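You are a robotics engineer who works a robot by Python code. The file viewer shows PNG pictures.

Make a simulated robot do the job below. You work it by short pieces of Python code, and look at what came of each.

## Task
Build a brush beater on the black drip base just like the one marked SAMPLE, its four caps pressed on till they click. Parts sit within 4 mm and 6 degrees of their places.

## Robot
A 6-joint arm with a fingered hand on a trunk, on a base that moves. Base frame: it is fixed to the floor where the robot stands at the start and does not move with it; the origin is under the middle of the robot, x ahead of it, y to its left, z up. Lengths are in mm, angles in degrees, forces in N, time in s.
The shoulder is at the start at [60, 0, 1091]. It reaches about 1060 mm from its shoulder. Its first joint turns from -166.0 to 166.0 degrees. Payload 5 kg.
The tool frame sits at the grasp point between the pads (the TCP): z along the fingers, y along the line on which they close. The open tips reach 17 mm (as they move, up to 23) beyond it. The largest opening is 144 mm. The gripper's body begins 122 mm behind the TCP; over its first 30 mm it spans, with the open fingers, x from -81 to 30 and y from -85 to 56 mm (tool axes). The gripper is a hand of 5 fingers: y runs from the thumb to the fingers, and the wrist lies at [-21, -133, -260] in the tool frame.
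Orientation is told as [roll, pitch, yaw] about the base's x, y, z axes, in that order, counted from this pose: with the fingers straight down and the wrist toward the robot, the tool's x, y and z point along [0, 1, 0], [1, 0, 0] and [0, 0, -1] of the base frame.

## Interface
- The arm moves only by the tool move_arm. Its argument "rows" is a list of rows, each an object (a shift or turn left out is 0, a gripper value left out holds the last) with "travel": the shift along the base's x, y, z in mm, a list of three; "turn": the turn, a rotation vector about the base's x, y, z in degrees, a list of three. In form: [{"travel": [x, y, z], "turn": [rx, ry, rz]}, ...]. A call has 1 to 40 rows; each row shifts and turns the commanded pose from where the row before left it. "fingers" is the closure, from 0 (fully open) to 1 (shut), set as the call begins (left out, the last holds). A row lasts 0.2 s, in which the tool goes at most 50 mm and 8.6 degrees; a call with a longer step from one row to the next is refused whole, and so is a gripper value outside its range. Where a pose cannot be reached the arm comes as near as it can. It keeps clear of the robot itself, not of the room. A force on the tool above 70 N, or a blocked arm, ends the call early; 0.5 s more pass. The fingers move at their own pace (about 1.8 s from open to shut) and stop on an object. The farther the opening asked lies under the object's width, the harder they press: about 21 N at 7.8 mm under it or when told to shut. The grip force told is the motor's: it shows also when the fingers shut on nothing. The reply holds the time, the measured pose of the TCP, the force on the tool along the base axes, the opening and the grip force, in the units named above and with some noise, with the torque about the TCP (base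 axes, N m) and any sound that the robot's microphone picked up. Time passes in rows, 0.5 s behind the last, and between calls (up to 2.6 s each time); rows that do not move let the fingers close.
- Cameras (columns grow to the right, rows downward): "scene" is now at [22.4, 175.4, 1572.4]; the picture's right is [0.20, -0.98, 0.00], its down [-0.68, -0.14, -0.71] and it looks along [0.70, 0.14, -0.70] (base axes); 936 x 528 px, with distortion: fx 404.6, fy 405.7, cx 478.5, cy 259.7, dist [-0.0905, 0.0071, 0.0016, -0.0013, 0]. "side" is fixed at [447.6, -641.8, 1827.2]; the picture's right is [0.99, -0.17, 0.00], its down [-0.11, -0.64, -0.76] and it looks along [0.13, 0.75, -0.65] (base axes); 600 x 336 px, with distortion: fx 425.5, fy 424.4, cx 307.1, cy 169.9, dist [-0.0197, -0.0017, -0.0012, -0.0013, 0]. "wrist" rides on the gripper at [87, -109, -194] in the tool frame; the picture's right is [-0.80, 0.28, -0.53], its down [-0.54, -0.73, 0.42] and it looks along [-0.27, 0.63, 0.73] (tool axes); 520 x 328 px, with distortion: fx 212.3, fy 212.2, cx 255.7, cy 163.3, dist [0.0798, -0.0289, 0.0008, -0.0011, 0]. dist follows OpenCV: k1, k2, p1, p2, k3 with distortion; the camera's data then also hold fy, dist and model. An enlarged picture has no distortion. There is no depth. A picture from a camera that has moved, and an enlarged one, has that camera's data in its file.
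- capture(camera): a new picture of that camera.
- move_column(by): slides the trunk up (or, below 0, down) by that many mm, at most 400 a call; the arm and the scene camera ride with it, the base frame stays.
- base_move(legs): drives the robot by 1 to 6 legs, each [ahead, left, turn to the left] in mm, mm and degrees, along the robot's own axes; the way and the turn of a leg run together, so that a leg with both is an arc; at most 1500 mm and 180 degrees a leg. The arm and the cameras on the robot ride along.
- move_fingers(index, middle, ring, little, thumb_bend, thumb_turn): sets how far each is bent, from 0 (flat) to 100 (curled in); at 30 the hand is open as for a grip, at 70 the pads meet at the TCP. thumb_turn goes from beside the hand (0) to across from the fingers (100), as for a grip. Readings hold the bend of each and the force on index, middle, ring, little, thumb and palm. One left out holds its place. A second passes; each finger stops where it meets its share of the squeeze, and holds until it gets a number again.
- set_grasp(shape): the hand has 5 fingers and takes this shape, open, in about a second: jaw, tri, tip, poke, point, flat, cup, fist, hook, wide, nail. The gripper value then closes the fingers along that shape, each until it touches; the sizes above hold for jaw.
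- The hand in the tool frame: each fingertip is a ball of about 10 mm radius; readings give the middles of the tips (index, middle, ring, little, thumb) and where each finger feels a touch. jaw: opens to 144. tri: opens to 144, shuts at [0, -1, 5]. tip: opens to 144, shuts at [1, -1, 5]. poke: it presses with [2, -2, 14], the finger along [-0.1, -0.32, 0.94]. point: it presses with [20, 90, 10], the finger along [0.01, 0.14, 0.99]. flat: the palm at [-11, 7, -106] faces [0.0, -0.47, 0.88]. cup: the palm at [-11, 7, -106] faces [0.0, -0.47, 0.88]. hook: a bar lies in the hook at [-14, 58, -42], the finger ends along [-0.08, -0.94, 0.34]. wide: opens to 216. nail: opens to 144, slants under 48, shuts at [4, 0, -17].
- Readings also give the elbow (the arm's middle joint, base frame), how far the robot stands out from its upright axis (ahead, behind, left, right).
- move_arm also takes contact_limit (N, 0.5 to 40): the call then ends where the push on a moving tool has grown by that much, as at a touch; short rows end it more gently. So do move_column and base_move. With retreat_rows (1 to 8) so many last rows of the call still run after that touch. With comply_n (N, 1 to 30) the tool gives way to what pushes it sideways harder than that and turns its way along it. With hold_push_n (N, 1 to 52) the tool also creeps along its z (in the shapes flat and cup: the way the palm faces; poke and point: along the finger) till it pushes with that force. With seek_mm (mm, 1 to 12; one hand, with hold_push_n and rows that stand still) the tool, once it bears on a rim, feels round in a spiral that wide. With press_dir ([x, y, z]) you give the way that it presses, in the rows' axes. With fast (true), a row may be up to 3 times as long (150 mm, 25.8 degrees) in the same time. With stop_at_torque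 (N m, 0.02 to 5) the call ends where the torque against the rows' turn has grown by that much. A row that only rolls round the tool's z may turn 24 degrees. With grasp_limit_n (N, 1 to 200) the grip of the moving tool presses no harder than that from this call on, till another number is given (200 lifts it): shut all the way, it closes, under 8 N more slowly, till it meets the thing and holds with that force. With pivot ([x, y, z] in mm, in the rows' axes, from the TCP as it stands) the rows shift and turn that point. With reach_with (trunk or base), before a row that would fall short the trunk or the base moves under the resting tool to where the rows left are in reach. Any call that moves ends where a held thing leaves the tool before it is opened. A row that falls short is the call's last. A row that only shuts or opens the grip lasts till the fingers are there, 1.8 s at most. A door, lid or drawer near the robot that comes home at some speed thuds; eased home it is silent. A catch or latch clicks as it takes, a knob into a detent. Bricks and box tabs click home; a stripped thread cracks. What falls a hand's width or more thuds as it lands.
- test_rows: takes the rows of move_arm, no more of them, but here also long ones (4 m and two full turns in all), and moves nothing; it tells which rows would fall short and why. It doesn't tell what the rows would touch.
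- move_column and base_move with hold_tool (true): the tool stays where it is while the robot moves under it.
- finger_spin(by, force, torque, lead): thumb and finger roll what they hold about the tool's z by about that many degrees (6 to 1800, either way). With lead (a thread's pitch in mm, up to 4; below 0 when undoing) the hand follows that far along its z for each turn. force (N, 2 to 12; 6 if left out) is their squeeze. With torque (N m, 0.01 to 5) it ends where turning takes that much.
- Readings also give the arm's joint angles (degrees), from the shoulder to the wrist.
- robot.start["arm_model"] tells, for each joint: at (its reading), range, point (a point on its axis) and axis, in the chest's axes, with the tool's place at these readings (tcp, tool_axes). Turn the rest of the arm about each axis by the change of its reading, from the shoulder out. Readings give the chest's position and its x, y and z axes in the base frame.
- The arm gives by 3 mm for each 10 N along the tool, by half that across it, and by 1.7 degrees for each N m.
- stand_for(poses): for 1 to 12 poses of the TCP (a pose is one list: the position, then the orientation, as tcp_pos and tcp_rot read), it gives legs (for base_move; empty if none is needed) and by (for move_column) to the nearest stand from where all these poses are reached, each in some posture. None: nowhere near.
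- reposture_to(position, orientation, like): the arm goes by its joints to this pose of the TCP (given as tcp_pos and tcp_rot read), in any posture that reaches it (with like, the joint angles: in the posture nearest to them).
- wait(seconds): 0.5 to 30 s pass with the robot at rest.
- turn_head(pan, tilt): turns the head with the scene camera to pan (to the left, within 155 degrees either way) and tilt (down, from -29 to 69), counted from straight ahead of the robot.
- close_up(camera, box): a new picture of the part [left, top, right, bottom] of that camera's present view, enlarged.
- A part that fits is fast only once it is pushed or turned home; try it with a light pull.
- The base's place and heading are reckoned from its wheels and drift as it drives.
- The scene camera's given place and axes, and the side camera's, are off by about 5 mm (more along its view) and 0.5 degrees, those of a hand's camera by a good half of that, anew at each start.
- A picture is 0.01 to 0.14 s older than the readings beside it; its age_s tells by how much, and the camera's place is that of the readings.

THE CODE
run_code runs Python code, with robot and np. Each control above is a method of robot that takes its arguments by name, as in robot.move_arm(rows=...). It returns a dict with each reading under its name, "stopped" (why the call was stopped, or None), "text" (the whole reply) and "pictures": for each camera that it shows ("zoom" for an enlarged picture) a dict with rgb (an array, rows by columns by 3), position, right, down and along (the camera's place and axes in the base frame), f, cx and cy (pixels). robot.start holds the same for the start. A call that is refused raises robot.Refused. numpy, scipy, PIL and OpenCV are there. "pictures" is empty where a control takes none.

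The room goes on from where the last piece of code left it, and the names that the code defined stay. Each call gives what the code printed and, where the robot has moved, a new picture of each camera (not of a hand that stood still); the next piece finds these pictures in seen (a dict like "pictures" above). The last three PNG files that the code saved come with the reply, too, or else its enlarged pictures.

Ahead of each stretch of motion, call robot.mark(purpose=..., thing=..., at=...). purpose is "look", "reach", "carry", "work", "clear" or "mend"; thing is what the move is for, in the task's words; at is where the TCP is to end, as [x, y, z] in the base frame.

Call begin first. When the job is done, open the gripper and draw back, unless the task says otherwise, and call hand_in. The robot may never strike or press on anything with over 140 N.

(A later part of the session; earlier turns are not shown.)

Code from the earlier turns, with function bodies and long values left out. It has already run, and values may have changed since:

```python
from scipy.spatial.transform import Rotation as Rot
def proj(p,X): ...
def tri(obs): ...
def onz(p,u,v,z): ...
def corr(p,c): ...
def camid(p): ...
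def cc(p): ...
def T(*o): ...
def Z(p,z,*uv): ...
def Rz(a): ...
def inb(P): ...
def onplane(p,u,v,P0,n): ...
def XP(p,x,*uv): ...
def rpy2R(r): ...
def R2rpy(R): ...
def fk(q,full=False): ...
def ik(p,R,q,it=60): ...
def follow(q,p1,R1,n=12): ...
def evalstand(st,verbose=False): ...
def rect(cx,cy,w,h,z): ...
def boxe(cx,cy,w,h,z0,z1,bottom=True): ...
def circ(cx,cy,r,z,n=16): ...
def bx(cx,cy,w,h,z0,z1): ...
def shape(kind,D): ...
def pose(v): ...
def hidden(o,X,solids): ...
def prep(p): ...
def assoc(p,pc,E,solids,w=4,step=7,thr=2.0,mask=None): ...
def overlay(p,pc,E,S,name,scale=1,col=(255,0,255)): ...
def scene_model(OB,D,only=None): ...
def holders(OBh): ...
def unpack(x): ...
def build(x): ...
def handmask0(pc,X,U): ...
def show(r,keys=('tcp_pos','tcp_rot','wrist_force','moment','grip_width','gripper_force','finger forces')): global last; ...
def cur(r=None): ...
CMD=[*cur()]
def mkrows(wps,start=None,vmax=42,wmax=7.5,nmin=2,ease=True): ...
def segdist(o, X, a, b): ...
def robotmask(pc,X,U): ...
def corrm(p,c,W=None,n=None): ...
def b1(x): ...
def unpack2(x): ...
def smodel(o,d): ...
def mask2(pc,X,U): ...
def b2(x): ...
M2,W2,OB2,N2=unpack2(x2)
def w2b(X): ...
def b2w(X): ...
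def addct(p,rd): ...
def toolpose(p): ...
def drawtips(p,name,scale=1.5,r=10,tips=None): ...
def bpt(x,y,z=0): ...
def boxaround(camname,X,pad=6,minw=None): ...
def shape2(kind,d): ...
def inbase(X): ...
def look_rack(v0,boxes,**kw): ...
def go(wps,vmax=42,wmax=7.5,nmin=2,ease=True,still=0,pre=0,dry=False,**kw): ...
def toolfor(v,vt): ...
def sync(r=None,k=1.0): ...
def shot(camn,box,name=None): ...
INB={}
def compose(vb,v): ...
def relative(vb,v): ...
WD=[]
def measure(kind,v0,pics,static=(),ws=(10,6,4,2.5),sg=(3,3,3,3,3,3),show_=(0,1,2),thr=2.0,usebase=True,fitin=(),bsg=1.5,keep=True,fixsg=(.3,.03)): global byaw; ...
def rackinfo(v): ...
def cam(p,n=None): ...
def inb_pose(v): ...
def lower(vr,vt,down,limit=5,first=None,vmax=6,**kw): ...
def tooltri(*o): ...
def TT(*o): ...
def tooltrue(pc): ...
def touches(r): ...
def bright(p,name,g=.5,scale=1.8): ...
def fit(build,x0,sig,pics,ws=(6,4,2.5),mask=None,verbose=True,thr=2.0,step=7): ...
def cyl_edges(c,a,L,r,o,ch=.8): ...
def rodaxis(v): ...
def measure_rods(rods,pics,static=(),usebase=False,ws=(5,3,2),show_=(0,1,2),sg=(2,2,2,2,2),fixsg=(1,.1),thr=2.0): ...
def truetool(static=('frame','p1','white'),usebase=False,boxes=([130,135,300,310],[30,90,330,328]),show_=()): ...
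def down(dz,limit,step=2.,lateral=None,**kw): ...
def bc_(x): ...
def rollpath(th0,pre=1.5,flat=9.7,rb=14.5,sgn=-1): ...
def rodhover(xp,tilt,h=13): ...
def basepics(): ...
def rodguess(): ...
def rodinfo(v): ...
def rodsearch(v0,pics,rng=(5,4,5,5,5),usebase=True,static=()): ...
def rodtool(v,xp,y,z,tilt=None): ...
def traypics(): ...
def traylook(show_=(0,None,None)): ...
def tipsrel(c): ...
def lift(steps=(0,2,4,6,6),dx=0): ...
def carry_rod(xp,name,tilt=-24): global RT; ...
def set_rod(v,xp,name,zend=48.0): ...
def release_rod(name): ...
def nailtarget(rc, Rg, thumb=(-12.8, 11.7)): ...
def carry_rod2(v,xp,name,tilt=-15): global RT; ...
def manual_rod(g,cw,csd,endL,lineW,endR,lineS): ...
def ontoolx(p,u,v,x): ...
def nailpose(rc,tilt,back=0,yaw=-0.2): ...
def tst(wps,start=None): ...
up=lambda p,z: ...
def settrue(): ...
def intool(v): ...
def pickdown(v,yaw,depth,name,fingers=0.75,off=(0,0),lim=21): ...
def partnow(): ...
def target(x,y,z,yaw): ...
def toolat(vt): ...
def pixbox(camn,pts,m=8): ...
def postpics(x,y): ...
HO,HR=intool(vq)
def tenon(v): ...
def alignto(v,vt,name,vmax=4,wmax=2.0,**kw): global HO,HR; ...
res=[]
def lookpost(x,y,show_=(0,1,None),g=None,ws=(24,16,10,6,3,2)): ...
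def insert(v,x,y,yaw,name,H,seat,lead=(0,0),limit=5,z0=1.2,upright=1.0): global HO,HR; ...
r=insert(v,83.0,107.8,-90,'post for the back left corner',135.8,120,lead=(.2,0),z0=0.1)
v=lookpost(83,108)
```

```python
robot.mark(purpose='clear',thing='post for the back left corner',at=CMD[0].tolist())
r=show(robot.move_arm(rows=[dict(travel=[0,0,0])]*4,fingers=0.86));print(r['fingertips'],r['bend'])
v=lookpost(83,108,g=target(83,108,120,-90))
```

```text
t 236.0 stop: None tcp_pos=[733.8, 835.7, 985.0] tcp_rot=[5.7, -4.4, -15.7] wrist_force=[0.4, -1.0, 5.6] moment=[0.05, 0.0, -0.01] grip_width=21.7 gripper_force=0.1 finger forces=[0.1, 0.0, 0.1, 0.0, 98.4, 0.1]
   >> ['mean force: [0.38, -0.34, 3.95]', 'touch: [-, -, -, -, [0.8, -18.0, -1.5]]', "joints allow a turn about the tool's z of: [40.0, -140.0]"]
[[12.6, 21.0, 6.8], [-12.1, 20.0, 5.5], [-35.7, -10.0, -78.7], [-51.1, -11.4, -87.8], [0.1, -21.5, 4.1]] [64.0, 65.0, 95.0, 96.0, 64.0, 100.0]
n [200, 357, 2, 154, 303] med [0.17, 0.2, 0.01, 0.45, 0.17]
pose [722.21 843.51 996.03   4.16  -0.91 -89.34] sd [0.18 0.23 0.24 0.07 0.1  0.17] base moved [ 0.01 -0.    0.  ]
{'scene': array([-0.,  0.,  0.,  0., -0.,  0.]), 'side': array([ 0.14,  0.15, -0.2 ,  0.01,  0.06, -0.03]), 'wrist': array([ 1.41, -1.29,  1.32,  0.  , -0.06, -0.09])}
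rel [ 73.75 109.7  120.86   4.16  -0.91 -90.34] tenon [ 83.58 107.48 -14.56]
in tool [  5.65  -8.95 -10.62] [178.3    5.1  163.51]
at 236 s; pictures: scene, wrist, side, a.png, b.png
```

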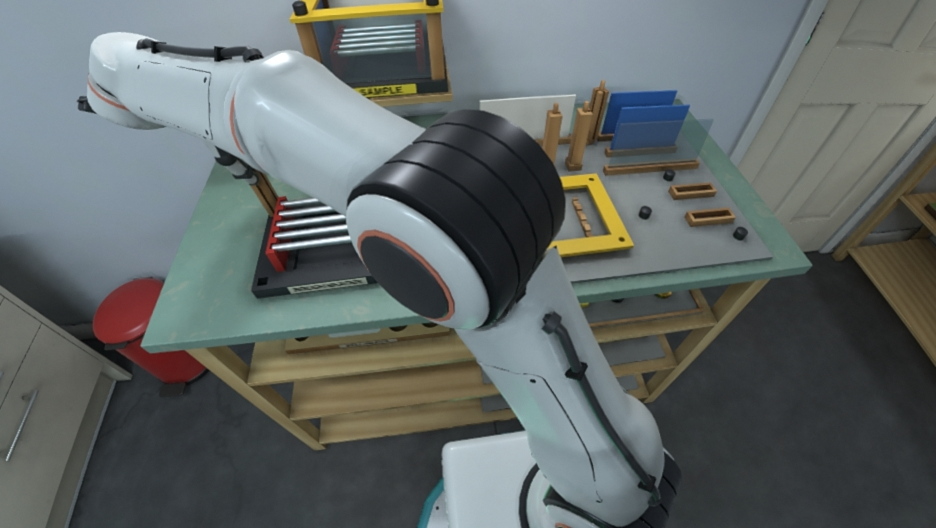

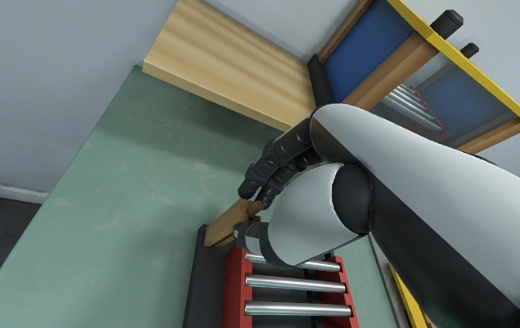

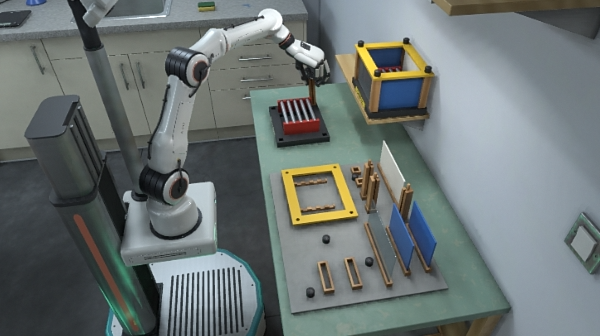

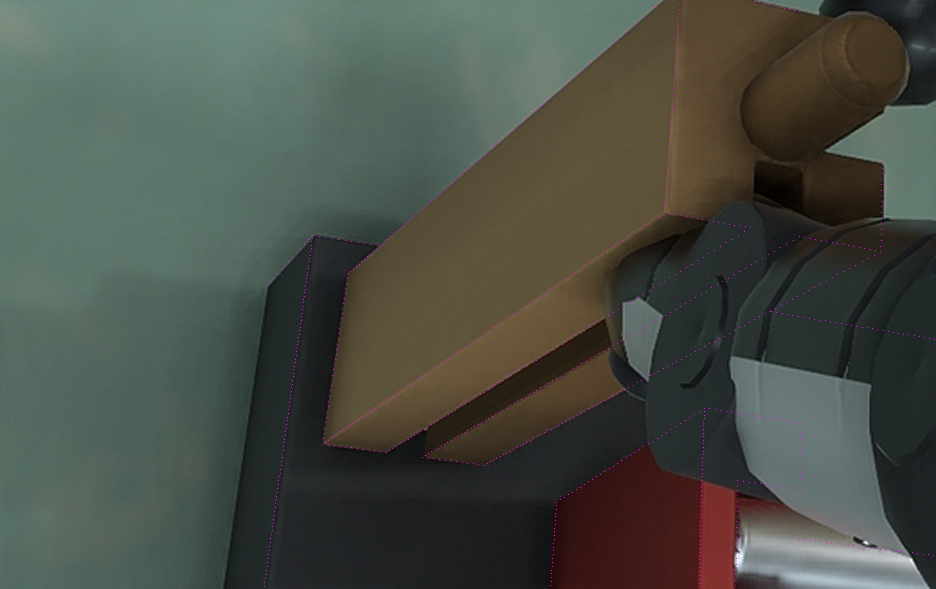

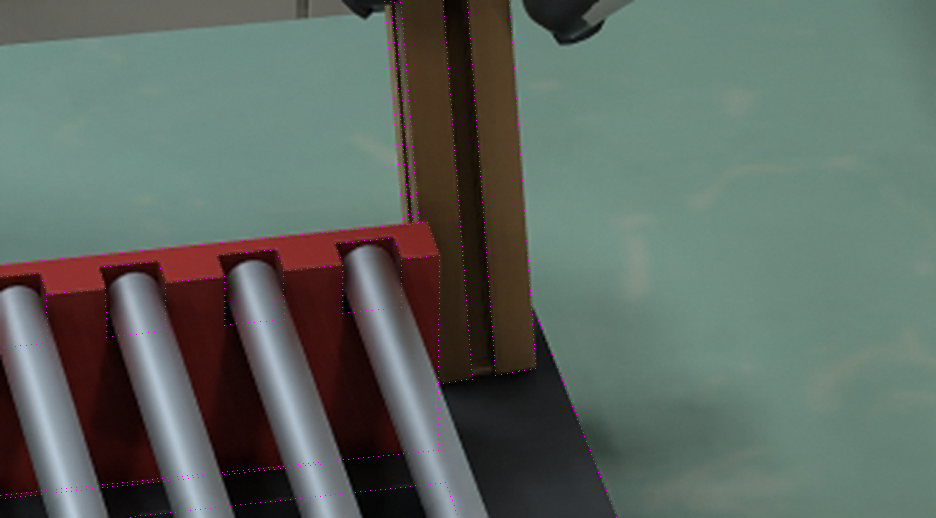

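```python
t,R=settrue();piv=CMD[0]+R@np.array([0,-20.5,16.6])
def about(piv,rv,shift=(0,0,0)):
    dR=Rot.from_rotvec(np.radians(rv)).as_matrix();return piv+dR@(CMD[0]-piv)+shift,dR@CMD[1]
w1=about(piv,[0,-14,0],(0,0,-1.5))
robot.mark(purpose='mend',thing='post for the back left corner',at=w1[0].tolist())
r=go([w1],vmax=3,wmax=2,ease=False,still=3,fingers=0.79,contact_limit=18);print(r['fingertips'],r['bend'])
v=lookpost(83,108,g=target(76,109,121,-90)+[0,0,0,3,0,0])
```

```text
t 239.0 stop: None tcp_pos=[731.0, 836.5, 989.0] tcp_rot=[9.9, -17.9, -16.6] wrist_force=[11.1, -1.3, 8.5] moment=[0.02, 0.27, -0.03] grip_width=30.5 gripper_force=0.0 finger forces=[0.0, 0.0, 0.0, 0.0, 98.2, 0.1]
   >> ['mean force: [10.21, -1.14, 8.99]', 'touch: [-, -, -, -, [2.4, -21.8, 0.7]]', "joints allow a turn about the tool's z of: [70.0, -50.0]"]
   cmd [730.52 836.   988.04] [  9.63 -17.89 -16.51] err [ 1.04 -0.35  0.8 ] [ 0.24 -0.03 -0.04] rows 11
[[12.2, 25.2, 5.7], [-12.2, 24.2, 5.0], [-35.7, -10.0, -78.7], [-51.1, -11.4, -87.8], [0.4, -25.0, 4.3]] [61.0, 62.0, 95.0, 96.0, 61.0, 100.0]
n [258, 357, 0, 156, 303] med [0.17, 0.21, None, 0.4, 0.16]
pose [719.01 843.9  996.23   5.62  -1.1  -88.99] sd [0.18 0.22 0.19 0.08 0.11 0.15] base moved [ 0.  0. -0.]
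{'scene': array([ 0., -0., -0.,  0.,  0.,  0.]), 'side': array([ 0.16,  0.1 , -0.02,  0.01,  0.07, -0.03]), 'wrist': array([ 1.03, -1.46,  0.72,  0.06, -0.11,  0.04])}
rel [ 70.55 110.14 121.07   5.62  -1.1  -89.99] tenon [ 83.84 107.56 -14.06]
in tool [ 6.83 -9.23 -8.78] [165.6    5.2  162.78]
at 239 s; pictures: scene, wrist, side, a.png, b.png
```

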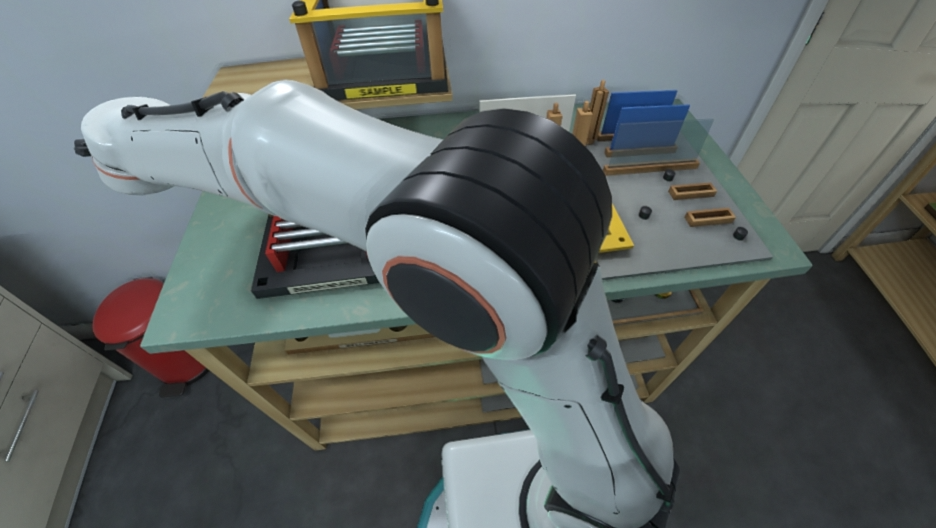

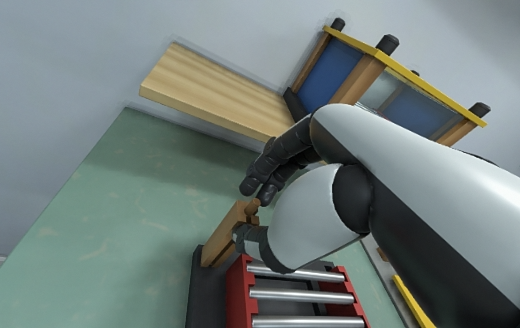

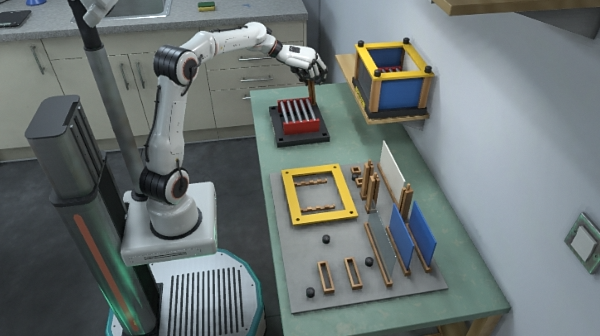

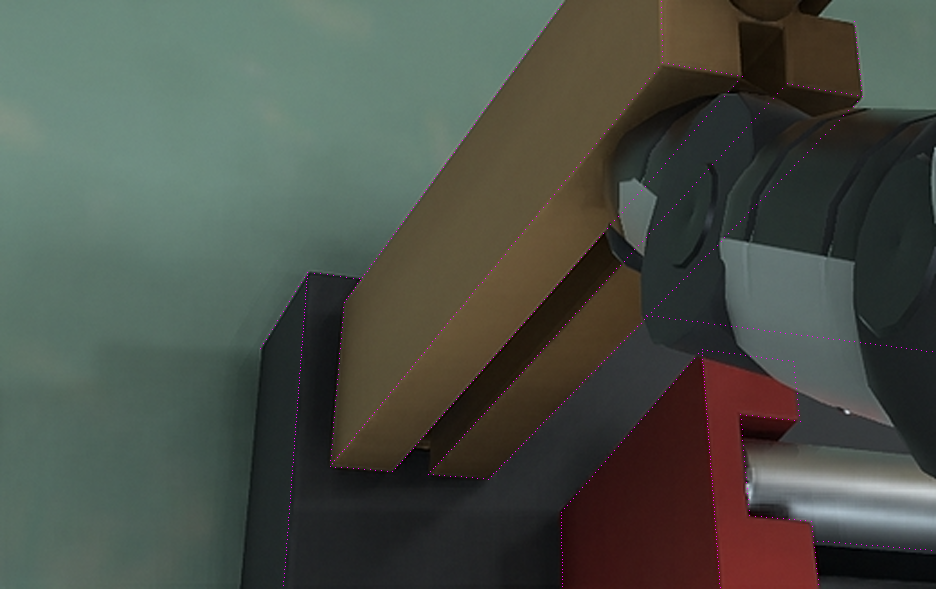

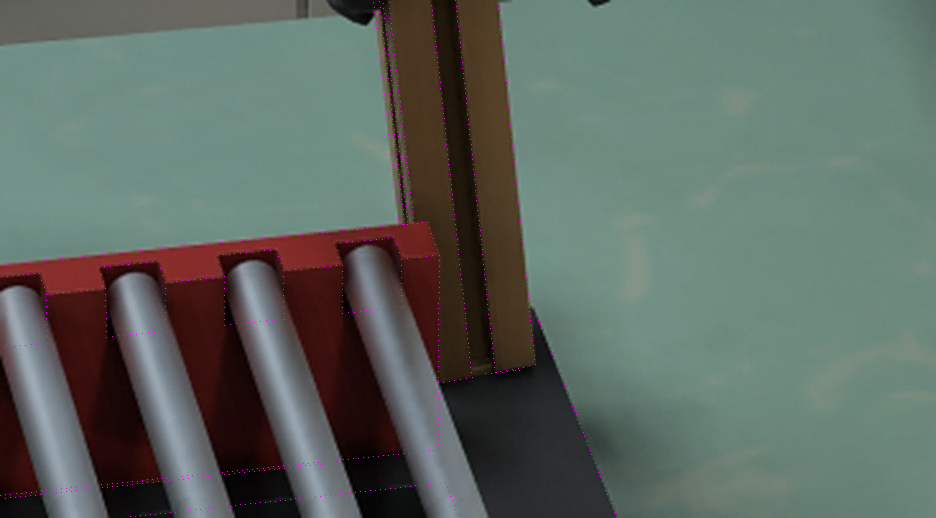

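```python
def thumbrel(v):
    t,R=tooltrue(WD[-1][1]);a,Ra=pose(v);tc=touches(last)
    print('thumb centre in post frame',(t+R@np.array(last['fingertips'][4])-a)@Ra,'touch',(t+R@tc[4]-a)@Ra if tc and tc[4] is not None else None)
thumbrel(v)
bright(shot('wrist',[215,190,275,250]),'a.png',.5);bright(shot('side',[295,55,330,85]),'b.png',.5,1.56)
```

```text
thumb centre in post frame [  0.29 -13.16 -16.96] touch [ -0.35 -10.54 -12.5 ]
at 239 s; pictures: a.png, b.png
```

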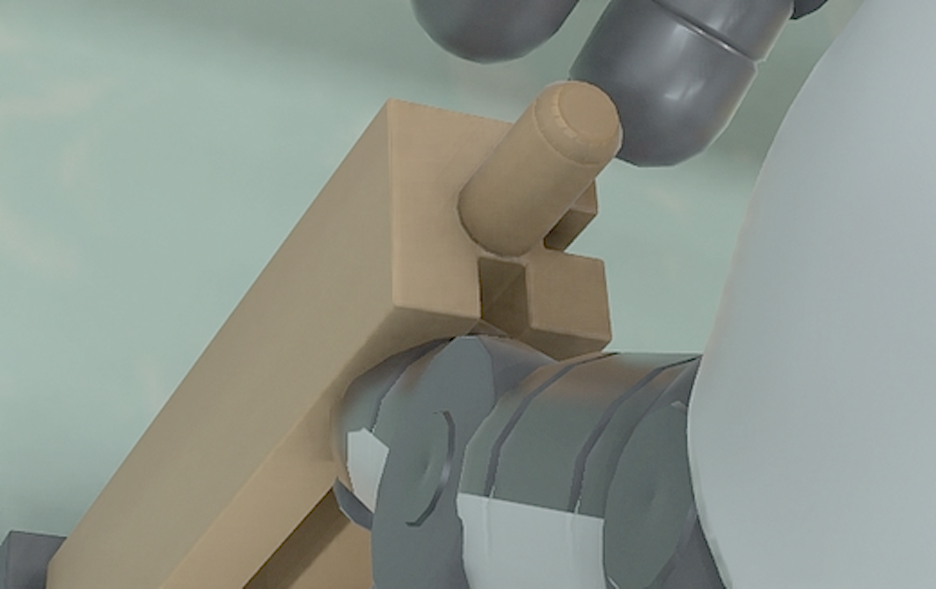

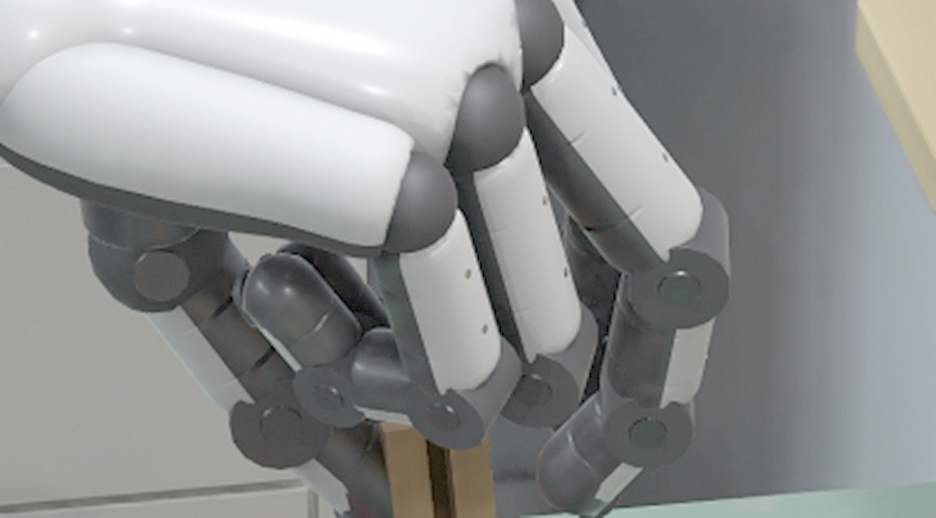

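```python
piv=CMD[0]+CMD[1]@np.array([0,-24,16.6])
w1=about(piv,[0,-10,0],(-2.5,0.3,-1.5))
robot.mark(purpose='mend',thing='post for the back left corner',at=w1[0].tolist())
r=go([w1],vmax=3,wmax=2,ease=False,still=6,contact_limit=18);print(r['fingertips'],r['bend'])
v=lookpost(83,108,g=v);thumbrel(v)
```

```text
t 241.6 stop: None tcp_pos=[721.8, 835.8, 985.5] tcp_rot=[12.6, -27.6, -17.6] wrist_force=[-0.6, -0.1, -0.1] moment=[-0.01, -0.03, 0.0] grip_width=31.7 gripper_force=0.1 finger forces=[0.1, 0.0, 0.1, 0.0, 0.1, 0.0]
   >> ['mean force: [-0.03, 0.06, 0.07]', "joints allow a turn about the tool's z of: [90.0, -60.0]"]
   cmd [724.1  836.19 989.26] [ 12.9  -27.43 -17.79] err [-2.14 -0.14 -3.68] [-0.28 -0.05  0.05] rows 12
[[12.2, 25.2, 5.7], [-12.2, 24.2, 5.0], [-35.7, -10.0, -78.7], [-51.1, -11.4, -87.8], [0.7, -27.0, 4.3]] [61.0, 62.0, 95.0, 96.0, 61.0, 100.0]
n [278, 349, 0, 163, 301] med [0.25, 0.26, None, 0.41, 0.21]
pose [722.95 841.65 996.19   3.61   0.2  -88.89] sd [0.18 0.24 0.18 0.08 0.12 0.15] base moved [-0.    0.01  0.03]
{'scene': array([ 0.,  0., -0., -0.,  0.,  0.]), 'side': array([-0.41, -0.06, -0.12,  0.02,  0.08, -0.08]), 'wrist': array([ 1.03, -0.91,  0.46,  0.03, -0.18, -0.26])}
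rel [ 74.51 107.79 121.02   3.61   0.2  -89.92] tenon [ 83.06 108.27 -14.5 ]
in tool [ 7.61  6.86 -5.48] [153.52   3.3  163.29]
thumb centre in post frame [ -3.67 -26.53 -23.93] touch None
at 242 s; pictures: scene, wrist, side, a.png, b.png
```

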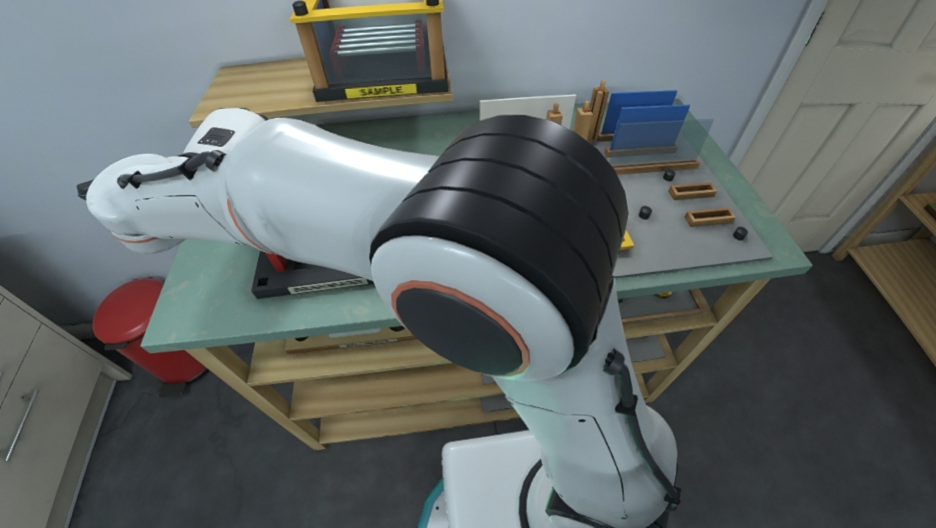

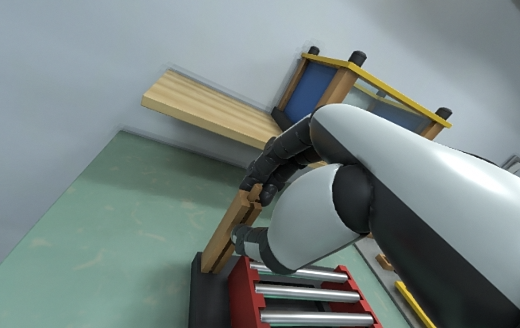

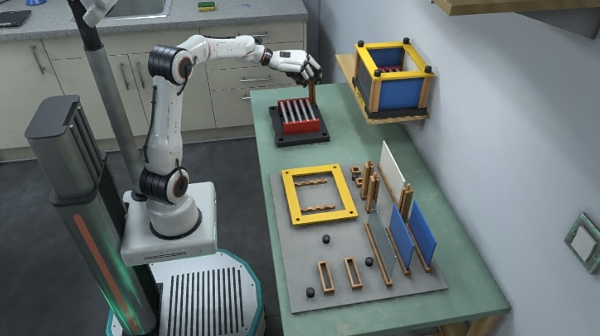

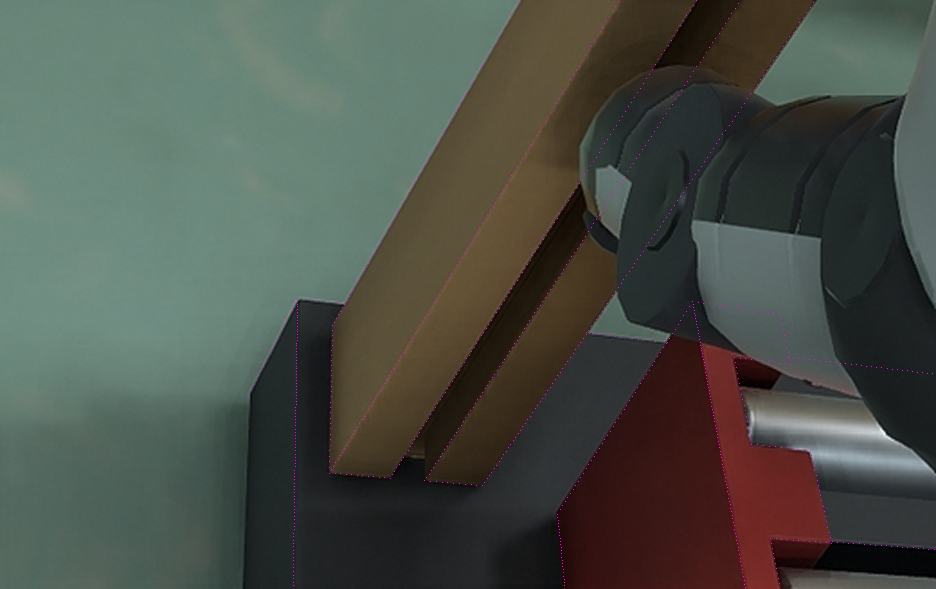

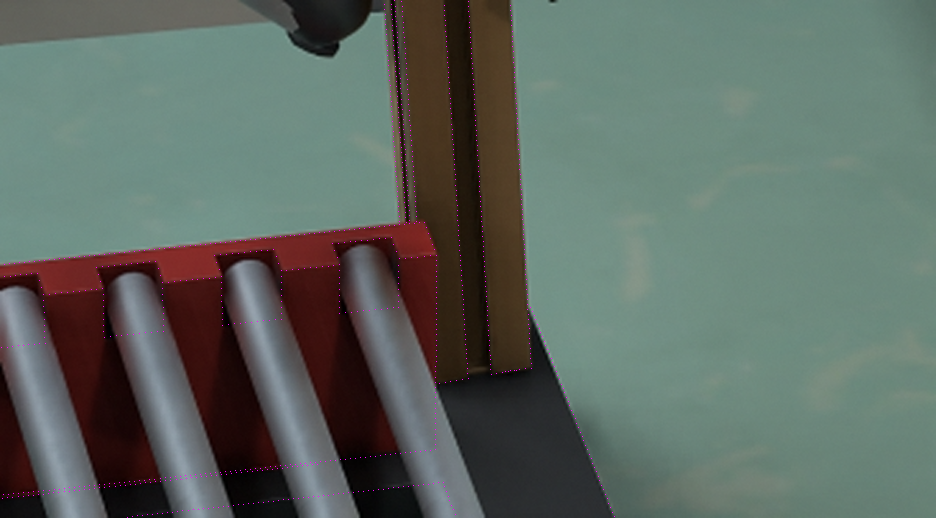

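```python
print(OB2['base'][1])
P=[shot('side',[265,80,345,148]),shot('side',[255,50,355,150]),shot('scene',[240,230,330,305]),shot('wrist',[120,180,400,328]),shot('side',[300,60,335,115])]
v=measure('post',v,P,sg=(2,2,2,2,2,2),show_=(0,2,None),fixsg=(.15,.01),bsg=3,fitin='all',ws=(6,4,3,2),static=('frame','p1','p2'))
print(OB2['base'][1],relative(OB2['base'][1],v),tenon(v));thumbrel(v)
```

```text
[np.float64(650.3944186124043), np.float64(732.5462912350281), np.float64(875.166955283059), np.float64(0.0), np.float64(0.0), np.float64(1.0290290780258111)]
n [422, 300, 0, 253, 264] med [0.2, 0.22, None, 0.15, 0.26]
pose [722.4  841.95 996.12   3.67   0.14 -88.69] sd [0.36 0.52 0.41 0.12 0.18 0.49] base moved [-0.26  0.06  0.26]
{'scene': array([ 0., -0., -0.,  0.,  0., -0.]), 'side': array([-0.  ,  0.01,  0.02,  0.01,  0.  ,  0.  ]), 'wrist': array([ 0.91, -1.69, -0.19, -0.01, -0.05,  0.  ])}
[np.float64(650.1314195420132), np.float64(732.6074176681327), np.float64(875.166955283059), np.float64(0.0), np.float64(0.0), np.float64(1.2849857307598924)] [ 74.7  107.7  120.96   3.67   0.14 -89.97] [ 83.38 108.03 -14.57]
thumb centre in post frame [ -3.27 -26.08 -24.76] touch None
at 242 s; pictures: a.png, b.png
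```

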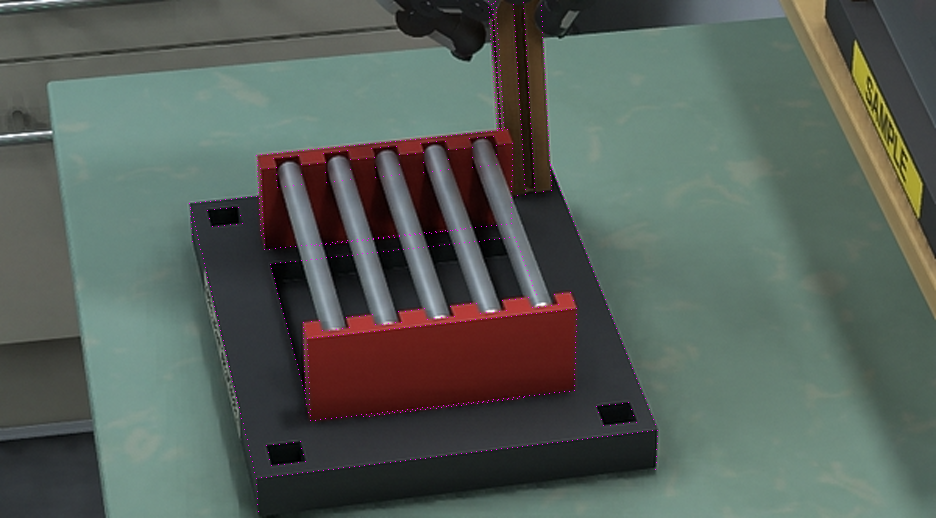

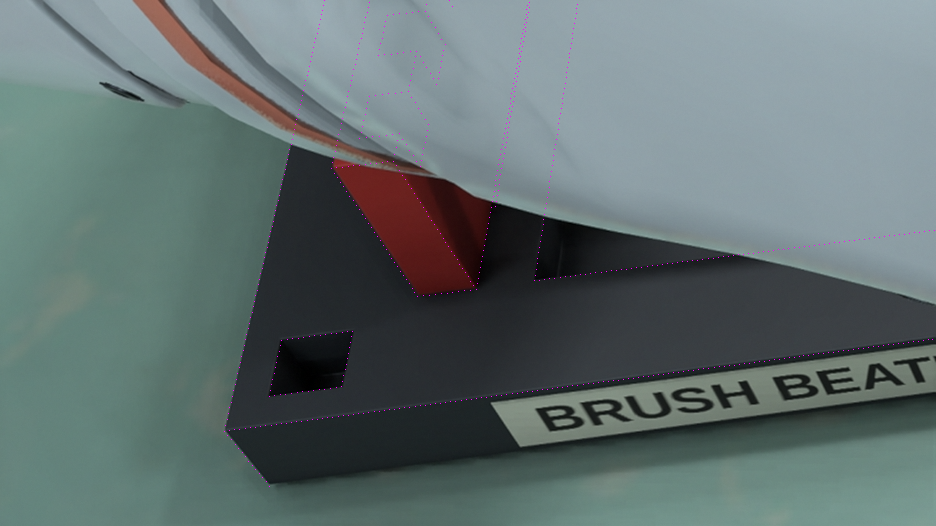

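```python
settrue();p0=CMD[0].copy()
robot.mark(purpose='mend',thing='post for the back left corner',at=(p0+[10.5,0,0]).tolist())
r=go([(p0+[10.5,0,0],None)],vmax=2.2,ease=False,contact_limit=4);print(r['fingertips'])
v=lookpost(83,108,g=target(81.5,108,120,-90)+[0,0,0,.6,0,0]);thumbrel(v)
```

```text
t 243.1 stop: None tcp_pos=[733.2, 836.4, 985.2] tcp_rot=[12.6, -27.5, -17.6] wrist_force=[0.3, -0.2, -0.3] moment=[-0.03, 0.0, 0.01] grip_width=31.7 gripper_force=0.0 finger forces=[0.1, 0.0, 0.0, 0.1, 0.1, 0.0]
   >> ["joints allow a turn about the tool's z of: [90.0, -50.0]"]
   cmd [733.95 836.03 985.93] [ 12.64 -27.6  -17.61] err [-0.78  0.18 -0.63] [-0.01  0.09 -0.01] rows 5
[[12.2, 25.2, 5.7], [-12.2, 24.2, 5.0], [-35.7, -10.0, -78.7], [-51.1, -11.4, -87.8], [0.7, -27.0, 4.3]]
n [318, 345, 0, 175, 302] med [0.17, 0.27, None, 0.39, 0.22]
pose [730.58 842.48 995.73  -0.26  -0.01 -88.79] sd [0.19 0.21 0.17 0.08 0.1  0.15] base moved [-0.    0.01  0.  ]
{'scene': array([ 0., -0., -0.,  0.,  0., -0.]), 'side': array([-0.08, -0.16, -0.03,  0.01, -0.  ,  0.  ]), 'wrist': array([ 0.03, -1.93, -0.3 ,  0.01, -0.2 , -0.07])}
rel [ 82.9  108.03 120.57  -0.26  -0.01 -90.08] tenon [ 82.29 108.02 -15.23]
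in tool [ 8.68  4.32 -7.14] [149.66   3.48 163.28]
thumb centre in post frame [ -2.06 -22.15 -26.09] touch None
at 243 s; pictures: scene, wrist, side, a.png, b.png
```

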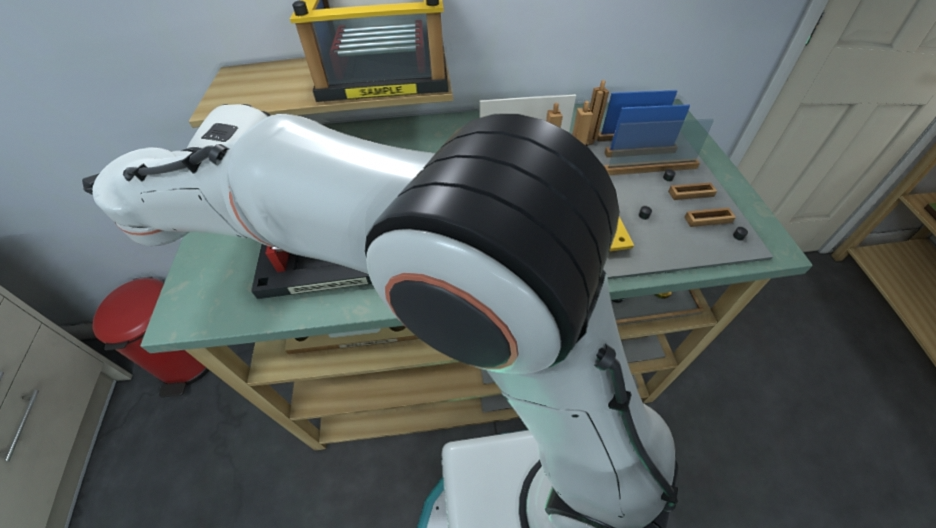

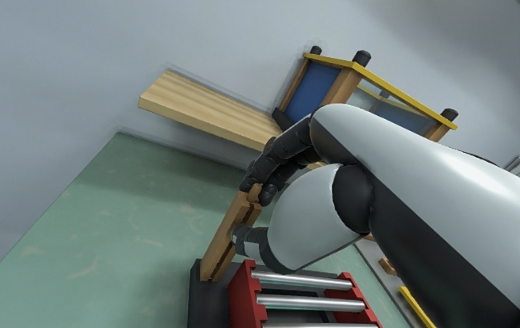

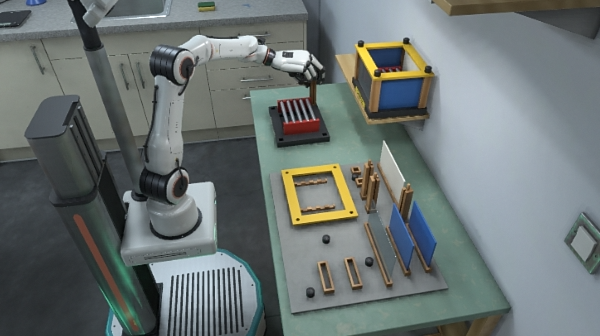

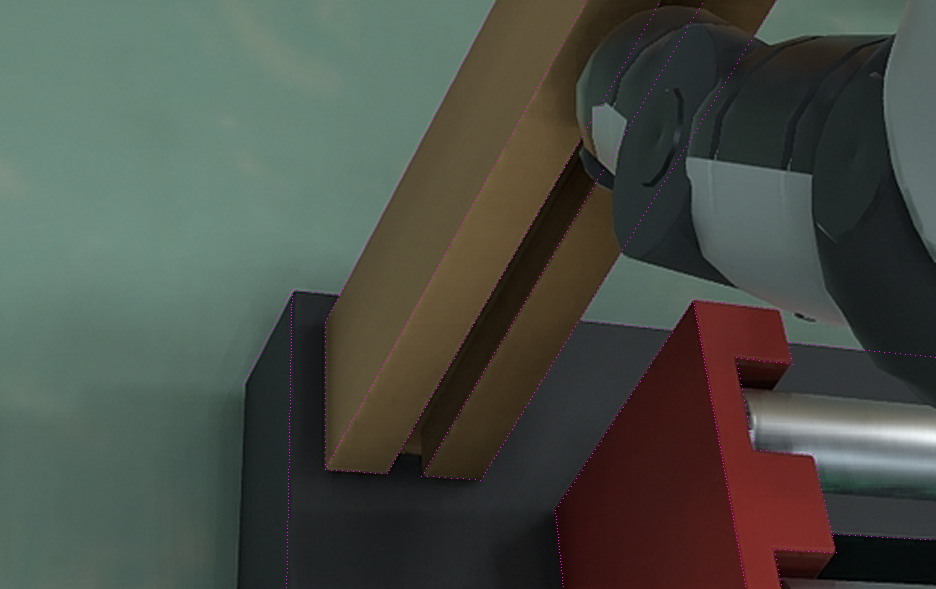

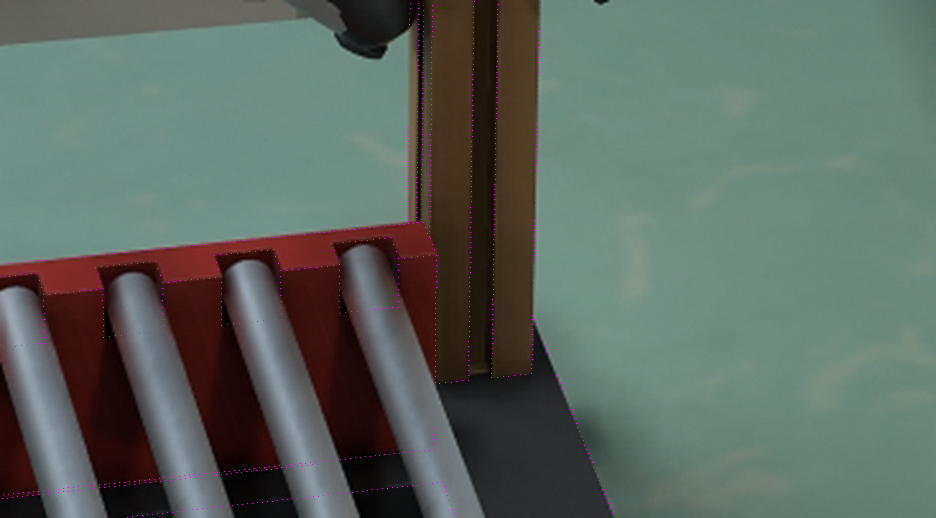

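```python
INB['BL']=('post',[82.9,108,120.2,0,0,-90])
settrue();p0=CMD[0].copy()
robot.mark(purpose='clear',thing='post for the back left corner',at=[715,740,1075])
r=go([(p0+[-1.5,0,14],None),(p0+[-2,0,58],None),([715,745,1075],[4,-10,-6])],vmax=26)
r=show(robot.set_grasp(shape='tip'))
PIN=18.0   # TCP height above the post's top for a pin pinch
def pinpose(v,yaw,up=0):
    Rg=rpy2R([0,0,yaw]);return w2b(np.array(v[:3],float)+[0,0,PIN+up])-Rg@np.array([.8,0,0]),Rg
tg,Rg=pinpose(OB2['p2'][1],0,26)
robot.mark(purpose='reach',thing='post for the front left corner',at=tg.tolist())
r=go([([745,480,1078],[0,-2,0]),(tg+[-8,30,26],Rg),(tg,Rg)],vmax=42,fingers=0.83,grasp_limit_n=10,still=1);print(r['fingertips'],r['joint angles'])
def pickpics(v):
    a,_=pose(v);loc=[a+[x,y,z] for x in(-25,25) for y in(-25,25) for z in(25,-136)]
    return [shot('wrist',pixbox('wrist',loc,8)),shot('side',pixbox('side',loc,12)),shot('scene',pixbox('scene',loc,20)),shot('wrist',[20,60,330,328])]
P=pickpics(OB2['p2'][1])
vp=measure('post',OB2['p2'][1],P,static=('frame','p1','p3','b1','white'),usebase=False,sg=(2,2,1,.3,.3,2),show_=(0,1,None),fixsg=(1,.1),ws=(10,6,3,2))
t,R=tooltrue(WD[-1][1]);print(t,b2w(CMD[0]),R2rpy(R))
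```

```text
t 245.1 stop: None tcp_pos=[713.7, 746.3, 1074.2] tcp_rot=[4.2, -9.9, -5.8] wrist_force=[0.2, 0.1, -0.9] moment=[0.04, -0.02, -0.01] grip_width=31.6 gripper_force=0.1 finger forces=[0.0, 0.0, 0.1, 0.1, 0.1, 0.1]
   >> ["joints allow a turn about the tool's z of: [70.0, -140.0]"]
   cmd [ 715.  745. 1075.] [  4. -10.  -6.] err [-1.73  0.97 -0.26] [0.2  0.09 0.24] rows 8
t 246.0 stop: None tcp_pos=[713.9, 746.2, 1074.2] tcp_rot=[4.2, -10.0, -5.9] wrist_force=[-0.8, -0.8, -0.4] moment=[0.02, -0.01, 0.02] grip_width=130.1 gripper_force=0.1 finger forces=[0.1, 0.1, 0.0, 0.0, 0.0, 0.0]
t 250.3 stop: None tcp_pos=[804.4, 232.5, 1036.9] tcp_rot=[0.1, 0.0, -0.1] wrist_force=[0.1, 0.2, -0.1] moment=[0.01, 0.01, -0.01] grip_width=22.3 gripper_force=0.0 finger forces=[0.1, 0.0, 0.1, 0.1, 0.1, 0.0]
   >> ["joints allow a turn about the tool's z of: [110.0, -80.0]"]
   cmd [ 804.61  231.19 1037.  ] [0. 0. 0.] err [ 0.2   1.19 -0.08] [ 0.1   0.05 -0.1 ] rows 16
[[0.8, 22.7, 6.2], [-11.6, -5.3, -66.2], [-35.7, -10.0, -78.7], [-51.8, -12.1, -87.2], [0.3, -23.6, 5.1]] [19.5, 10.2, 0.0, 83.1, -1.9, 61.0, -40.9]
n [200, 493, 734, 232] med [0.15, 0.07, 0.16, 0.3]
pose [799.6  232.65 992.71  -0.08   0.02  -0.44] sd [0.13 0.1  0.2  0.07 0.09 0.23] base moved [0. 0. 0.]
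{'scene': array([-0.09, -0.38,  0.64, -0.01,  0.06,  0.04]), 'side': array([ 0.08, -0.29,  0.56, -0.02, -0.01,  0.05]), 'wrist': array([-1.56, -0.03, -0.57, -0.07,  0.05,  0.06])}
[ 798.48  234.05 1036.28] [ 799.57  232.01 1036.88] [ 0.03  0.14 -0.05]
at 250 s; pictures: scene, wrist, side, a.png, b.png
```

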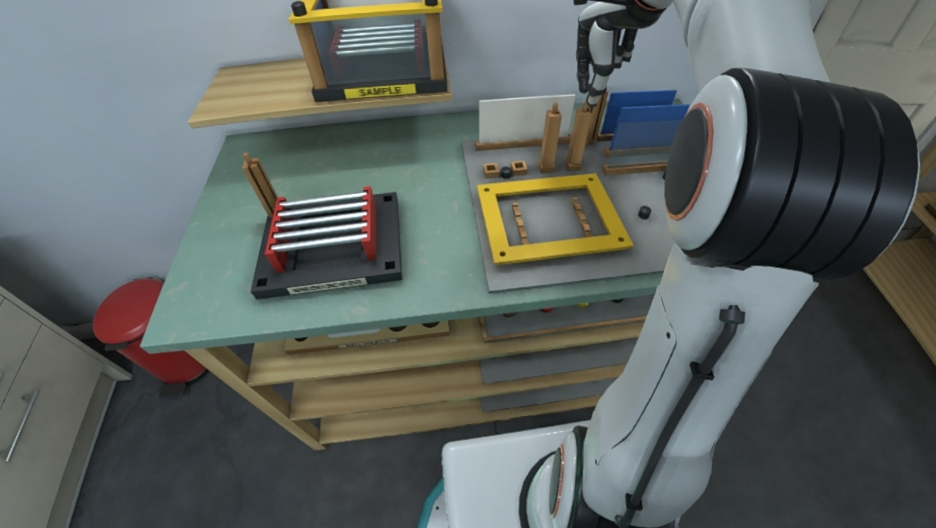

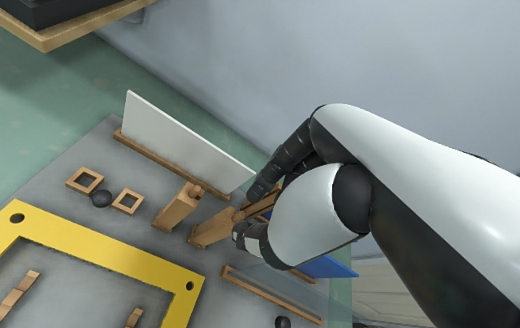

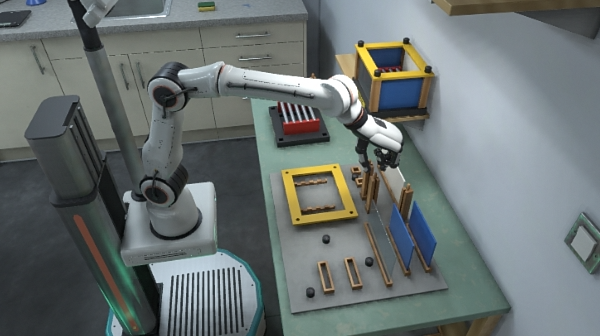

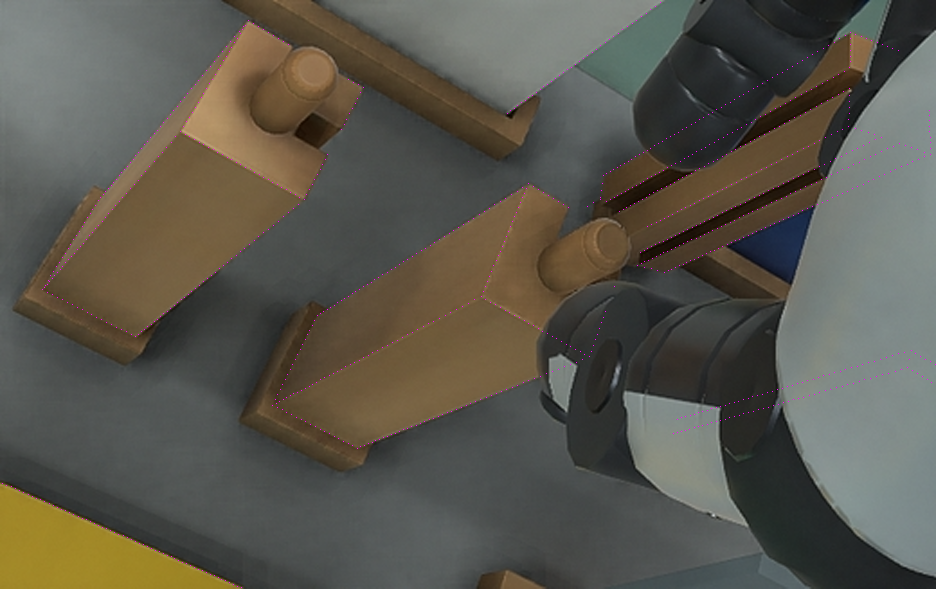

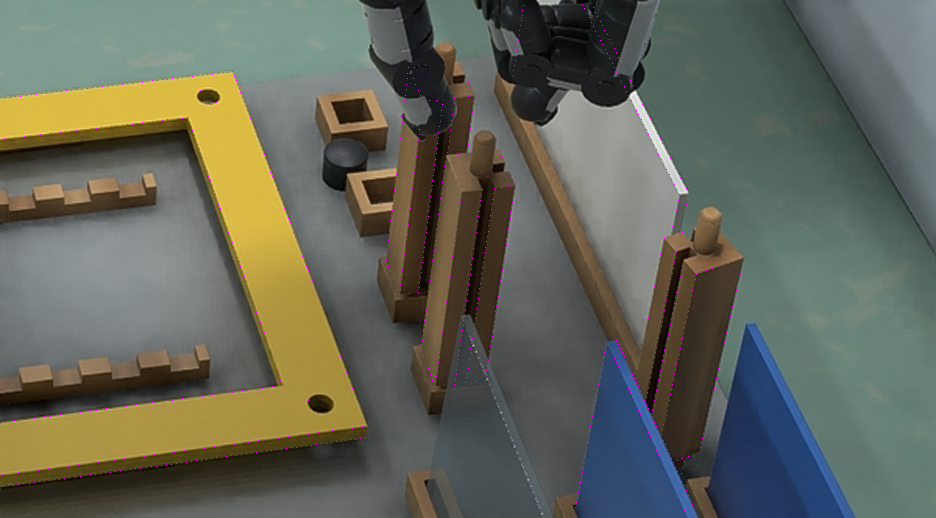

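```python
PIN=18.6
def pinpick(vp,yaw,name):
    settrue();tg,Rg=pinpose(vp,yaw)
    robot.mark(purpose='reach',thing=name,at=tg.tolist())
    r=go([(tg+[0,0,CMD[0][2]-tg[2]-10],Rg),(tg,Rg)],vmax=7,wmax=3,contact_limit=4)
    if r['stopped']: return r
    r=show(robot.move_arm(rows=[dict(travel=[0,0,0])],fingers=1,grasp_limit_n=10));print(r['fingertips']);return r
r=pinpick(vp,0,'post for the front left corner')
tc=touches(r)
if tc and tc[0] is not None and tc[4] is not None:
    robot.mark(purpose='carry',thing='post for the front left corner',at=(CMD[0]+[0,0,26]).tolist())
    r=lift((2,4,6,7,7))
P=pickpics(vp+[0,0,26,0,0,0])
vq=measure('post',vp+[0,0,26,0,0,0],P,static=('frame','p1','p3','b1','white'),usebase=False,sg=(3,3,2,2,2,4),show_=(0,1,None),fixsg=(1,.1),ws=(20,14,10,6,3,2))
o,Ro=intool(vq);print(o,Rot.from_matrix(Ro).as_euler('xyz',degrees=True))
```

```text
t 252.0 stop: None tcp_pos=[806.7, 229.9, 1010.9] tcp_rot=[0.1, 0.0, -0.1] wrist_force=[0.2, -0.7, 0.2] moment=[-0.05, -0.01, 0.01] grip_width=22.3 gripper_force=0.0 finger forces=[0.0, 0.1, 0.1, 0.0, 0.0, 0.1]
   >> ["joints allow a turn about the tool's z of: [120.0, -80.0]"]
   cmd [ 804.7   231.39 1011.4 ] [0. 0. 0.] err [ 1.78 -1.29  0.17] [ 0.13  0.1  -0.11] rows 6
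t 253.5 stop: None tcp_pos=[806.7, 229.9, 1010.6] tcp_rot=[0.1, 0.0, -0.1] wrist_force=[0.8, -0.3, 0.2] moment=[0.02, -0.04, 0.03] grip_width=5.5 gripper_force=9.9 finger forces=[9.8, 0.0, 0.1, 0.1, 9.4, 0.1]
   >> ['mean force: [-0.1, 0.09, 0.3]', 'touch: [[2.1, 4.1, 6.0], -, -, -, [1.5, -6.8, 4.1]]', "joints allow a turn about the tool's z of: [120.0, -80.0]"]
[[2.2, 10.9, 5.3], [-12.5, -5.0, -77.2], [-35.1, -8.7, -87.1], [-51.6, -9.2, -95.8], [0.9, -13.4, 3.7]]
t 255.0 stop: None tcp_pos=[805.2, 229.8, 1036.6] tcp_rot=[0.1, 0.0, -0.1] wrist_force=[1.0, -0.1, -1.2] moment=[-0.03, 0.0, -0.03] grip_width=3.8 gripper_force=10.0 finger forces=[9.5, 0.0, 0.0, 0.0, 9.5, 0.0]
   >> ['touch: [[1.8, 4.3, 5.9], -, -, -, [1.9, -7.1, 3.5]]', "joints allow a turn about the tool's z of: [110.0, -70.0]"]
[[2.2, 10.9, 5.3], [-11.4, -3.3, -82.8], [-35.5, -7.2, -92.8], [-51.6, -8.1, -100.1], [0.9, -13.4, 3.7]]
n [169, 464, 625, 227] med [0.17, 0.06, 0.14, 0.28]
pose [ 797.8   232.62 1020.5     0.14   -0.99    0.86] sd [0.16 0.13 0.21 0.09 0.1  0.28] base moved [-0.  0.  0.]
{'scene': array([-0.57, -0.27,  0.45, -0.01,  0.04,  0.04]), 'side': array([ 0.09, -0.27,  0.47, -0.02, -0.01,  0.05]), 'wrist': array([-0.79, -0.72, -0.88, -0.14,  0.  ,  0.09])}
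[ 1.56 -1.78 16.27] [-179.85    1.16   89.07]
at 255 s; pictures: scene, wrist, side, a.png, b.png
```

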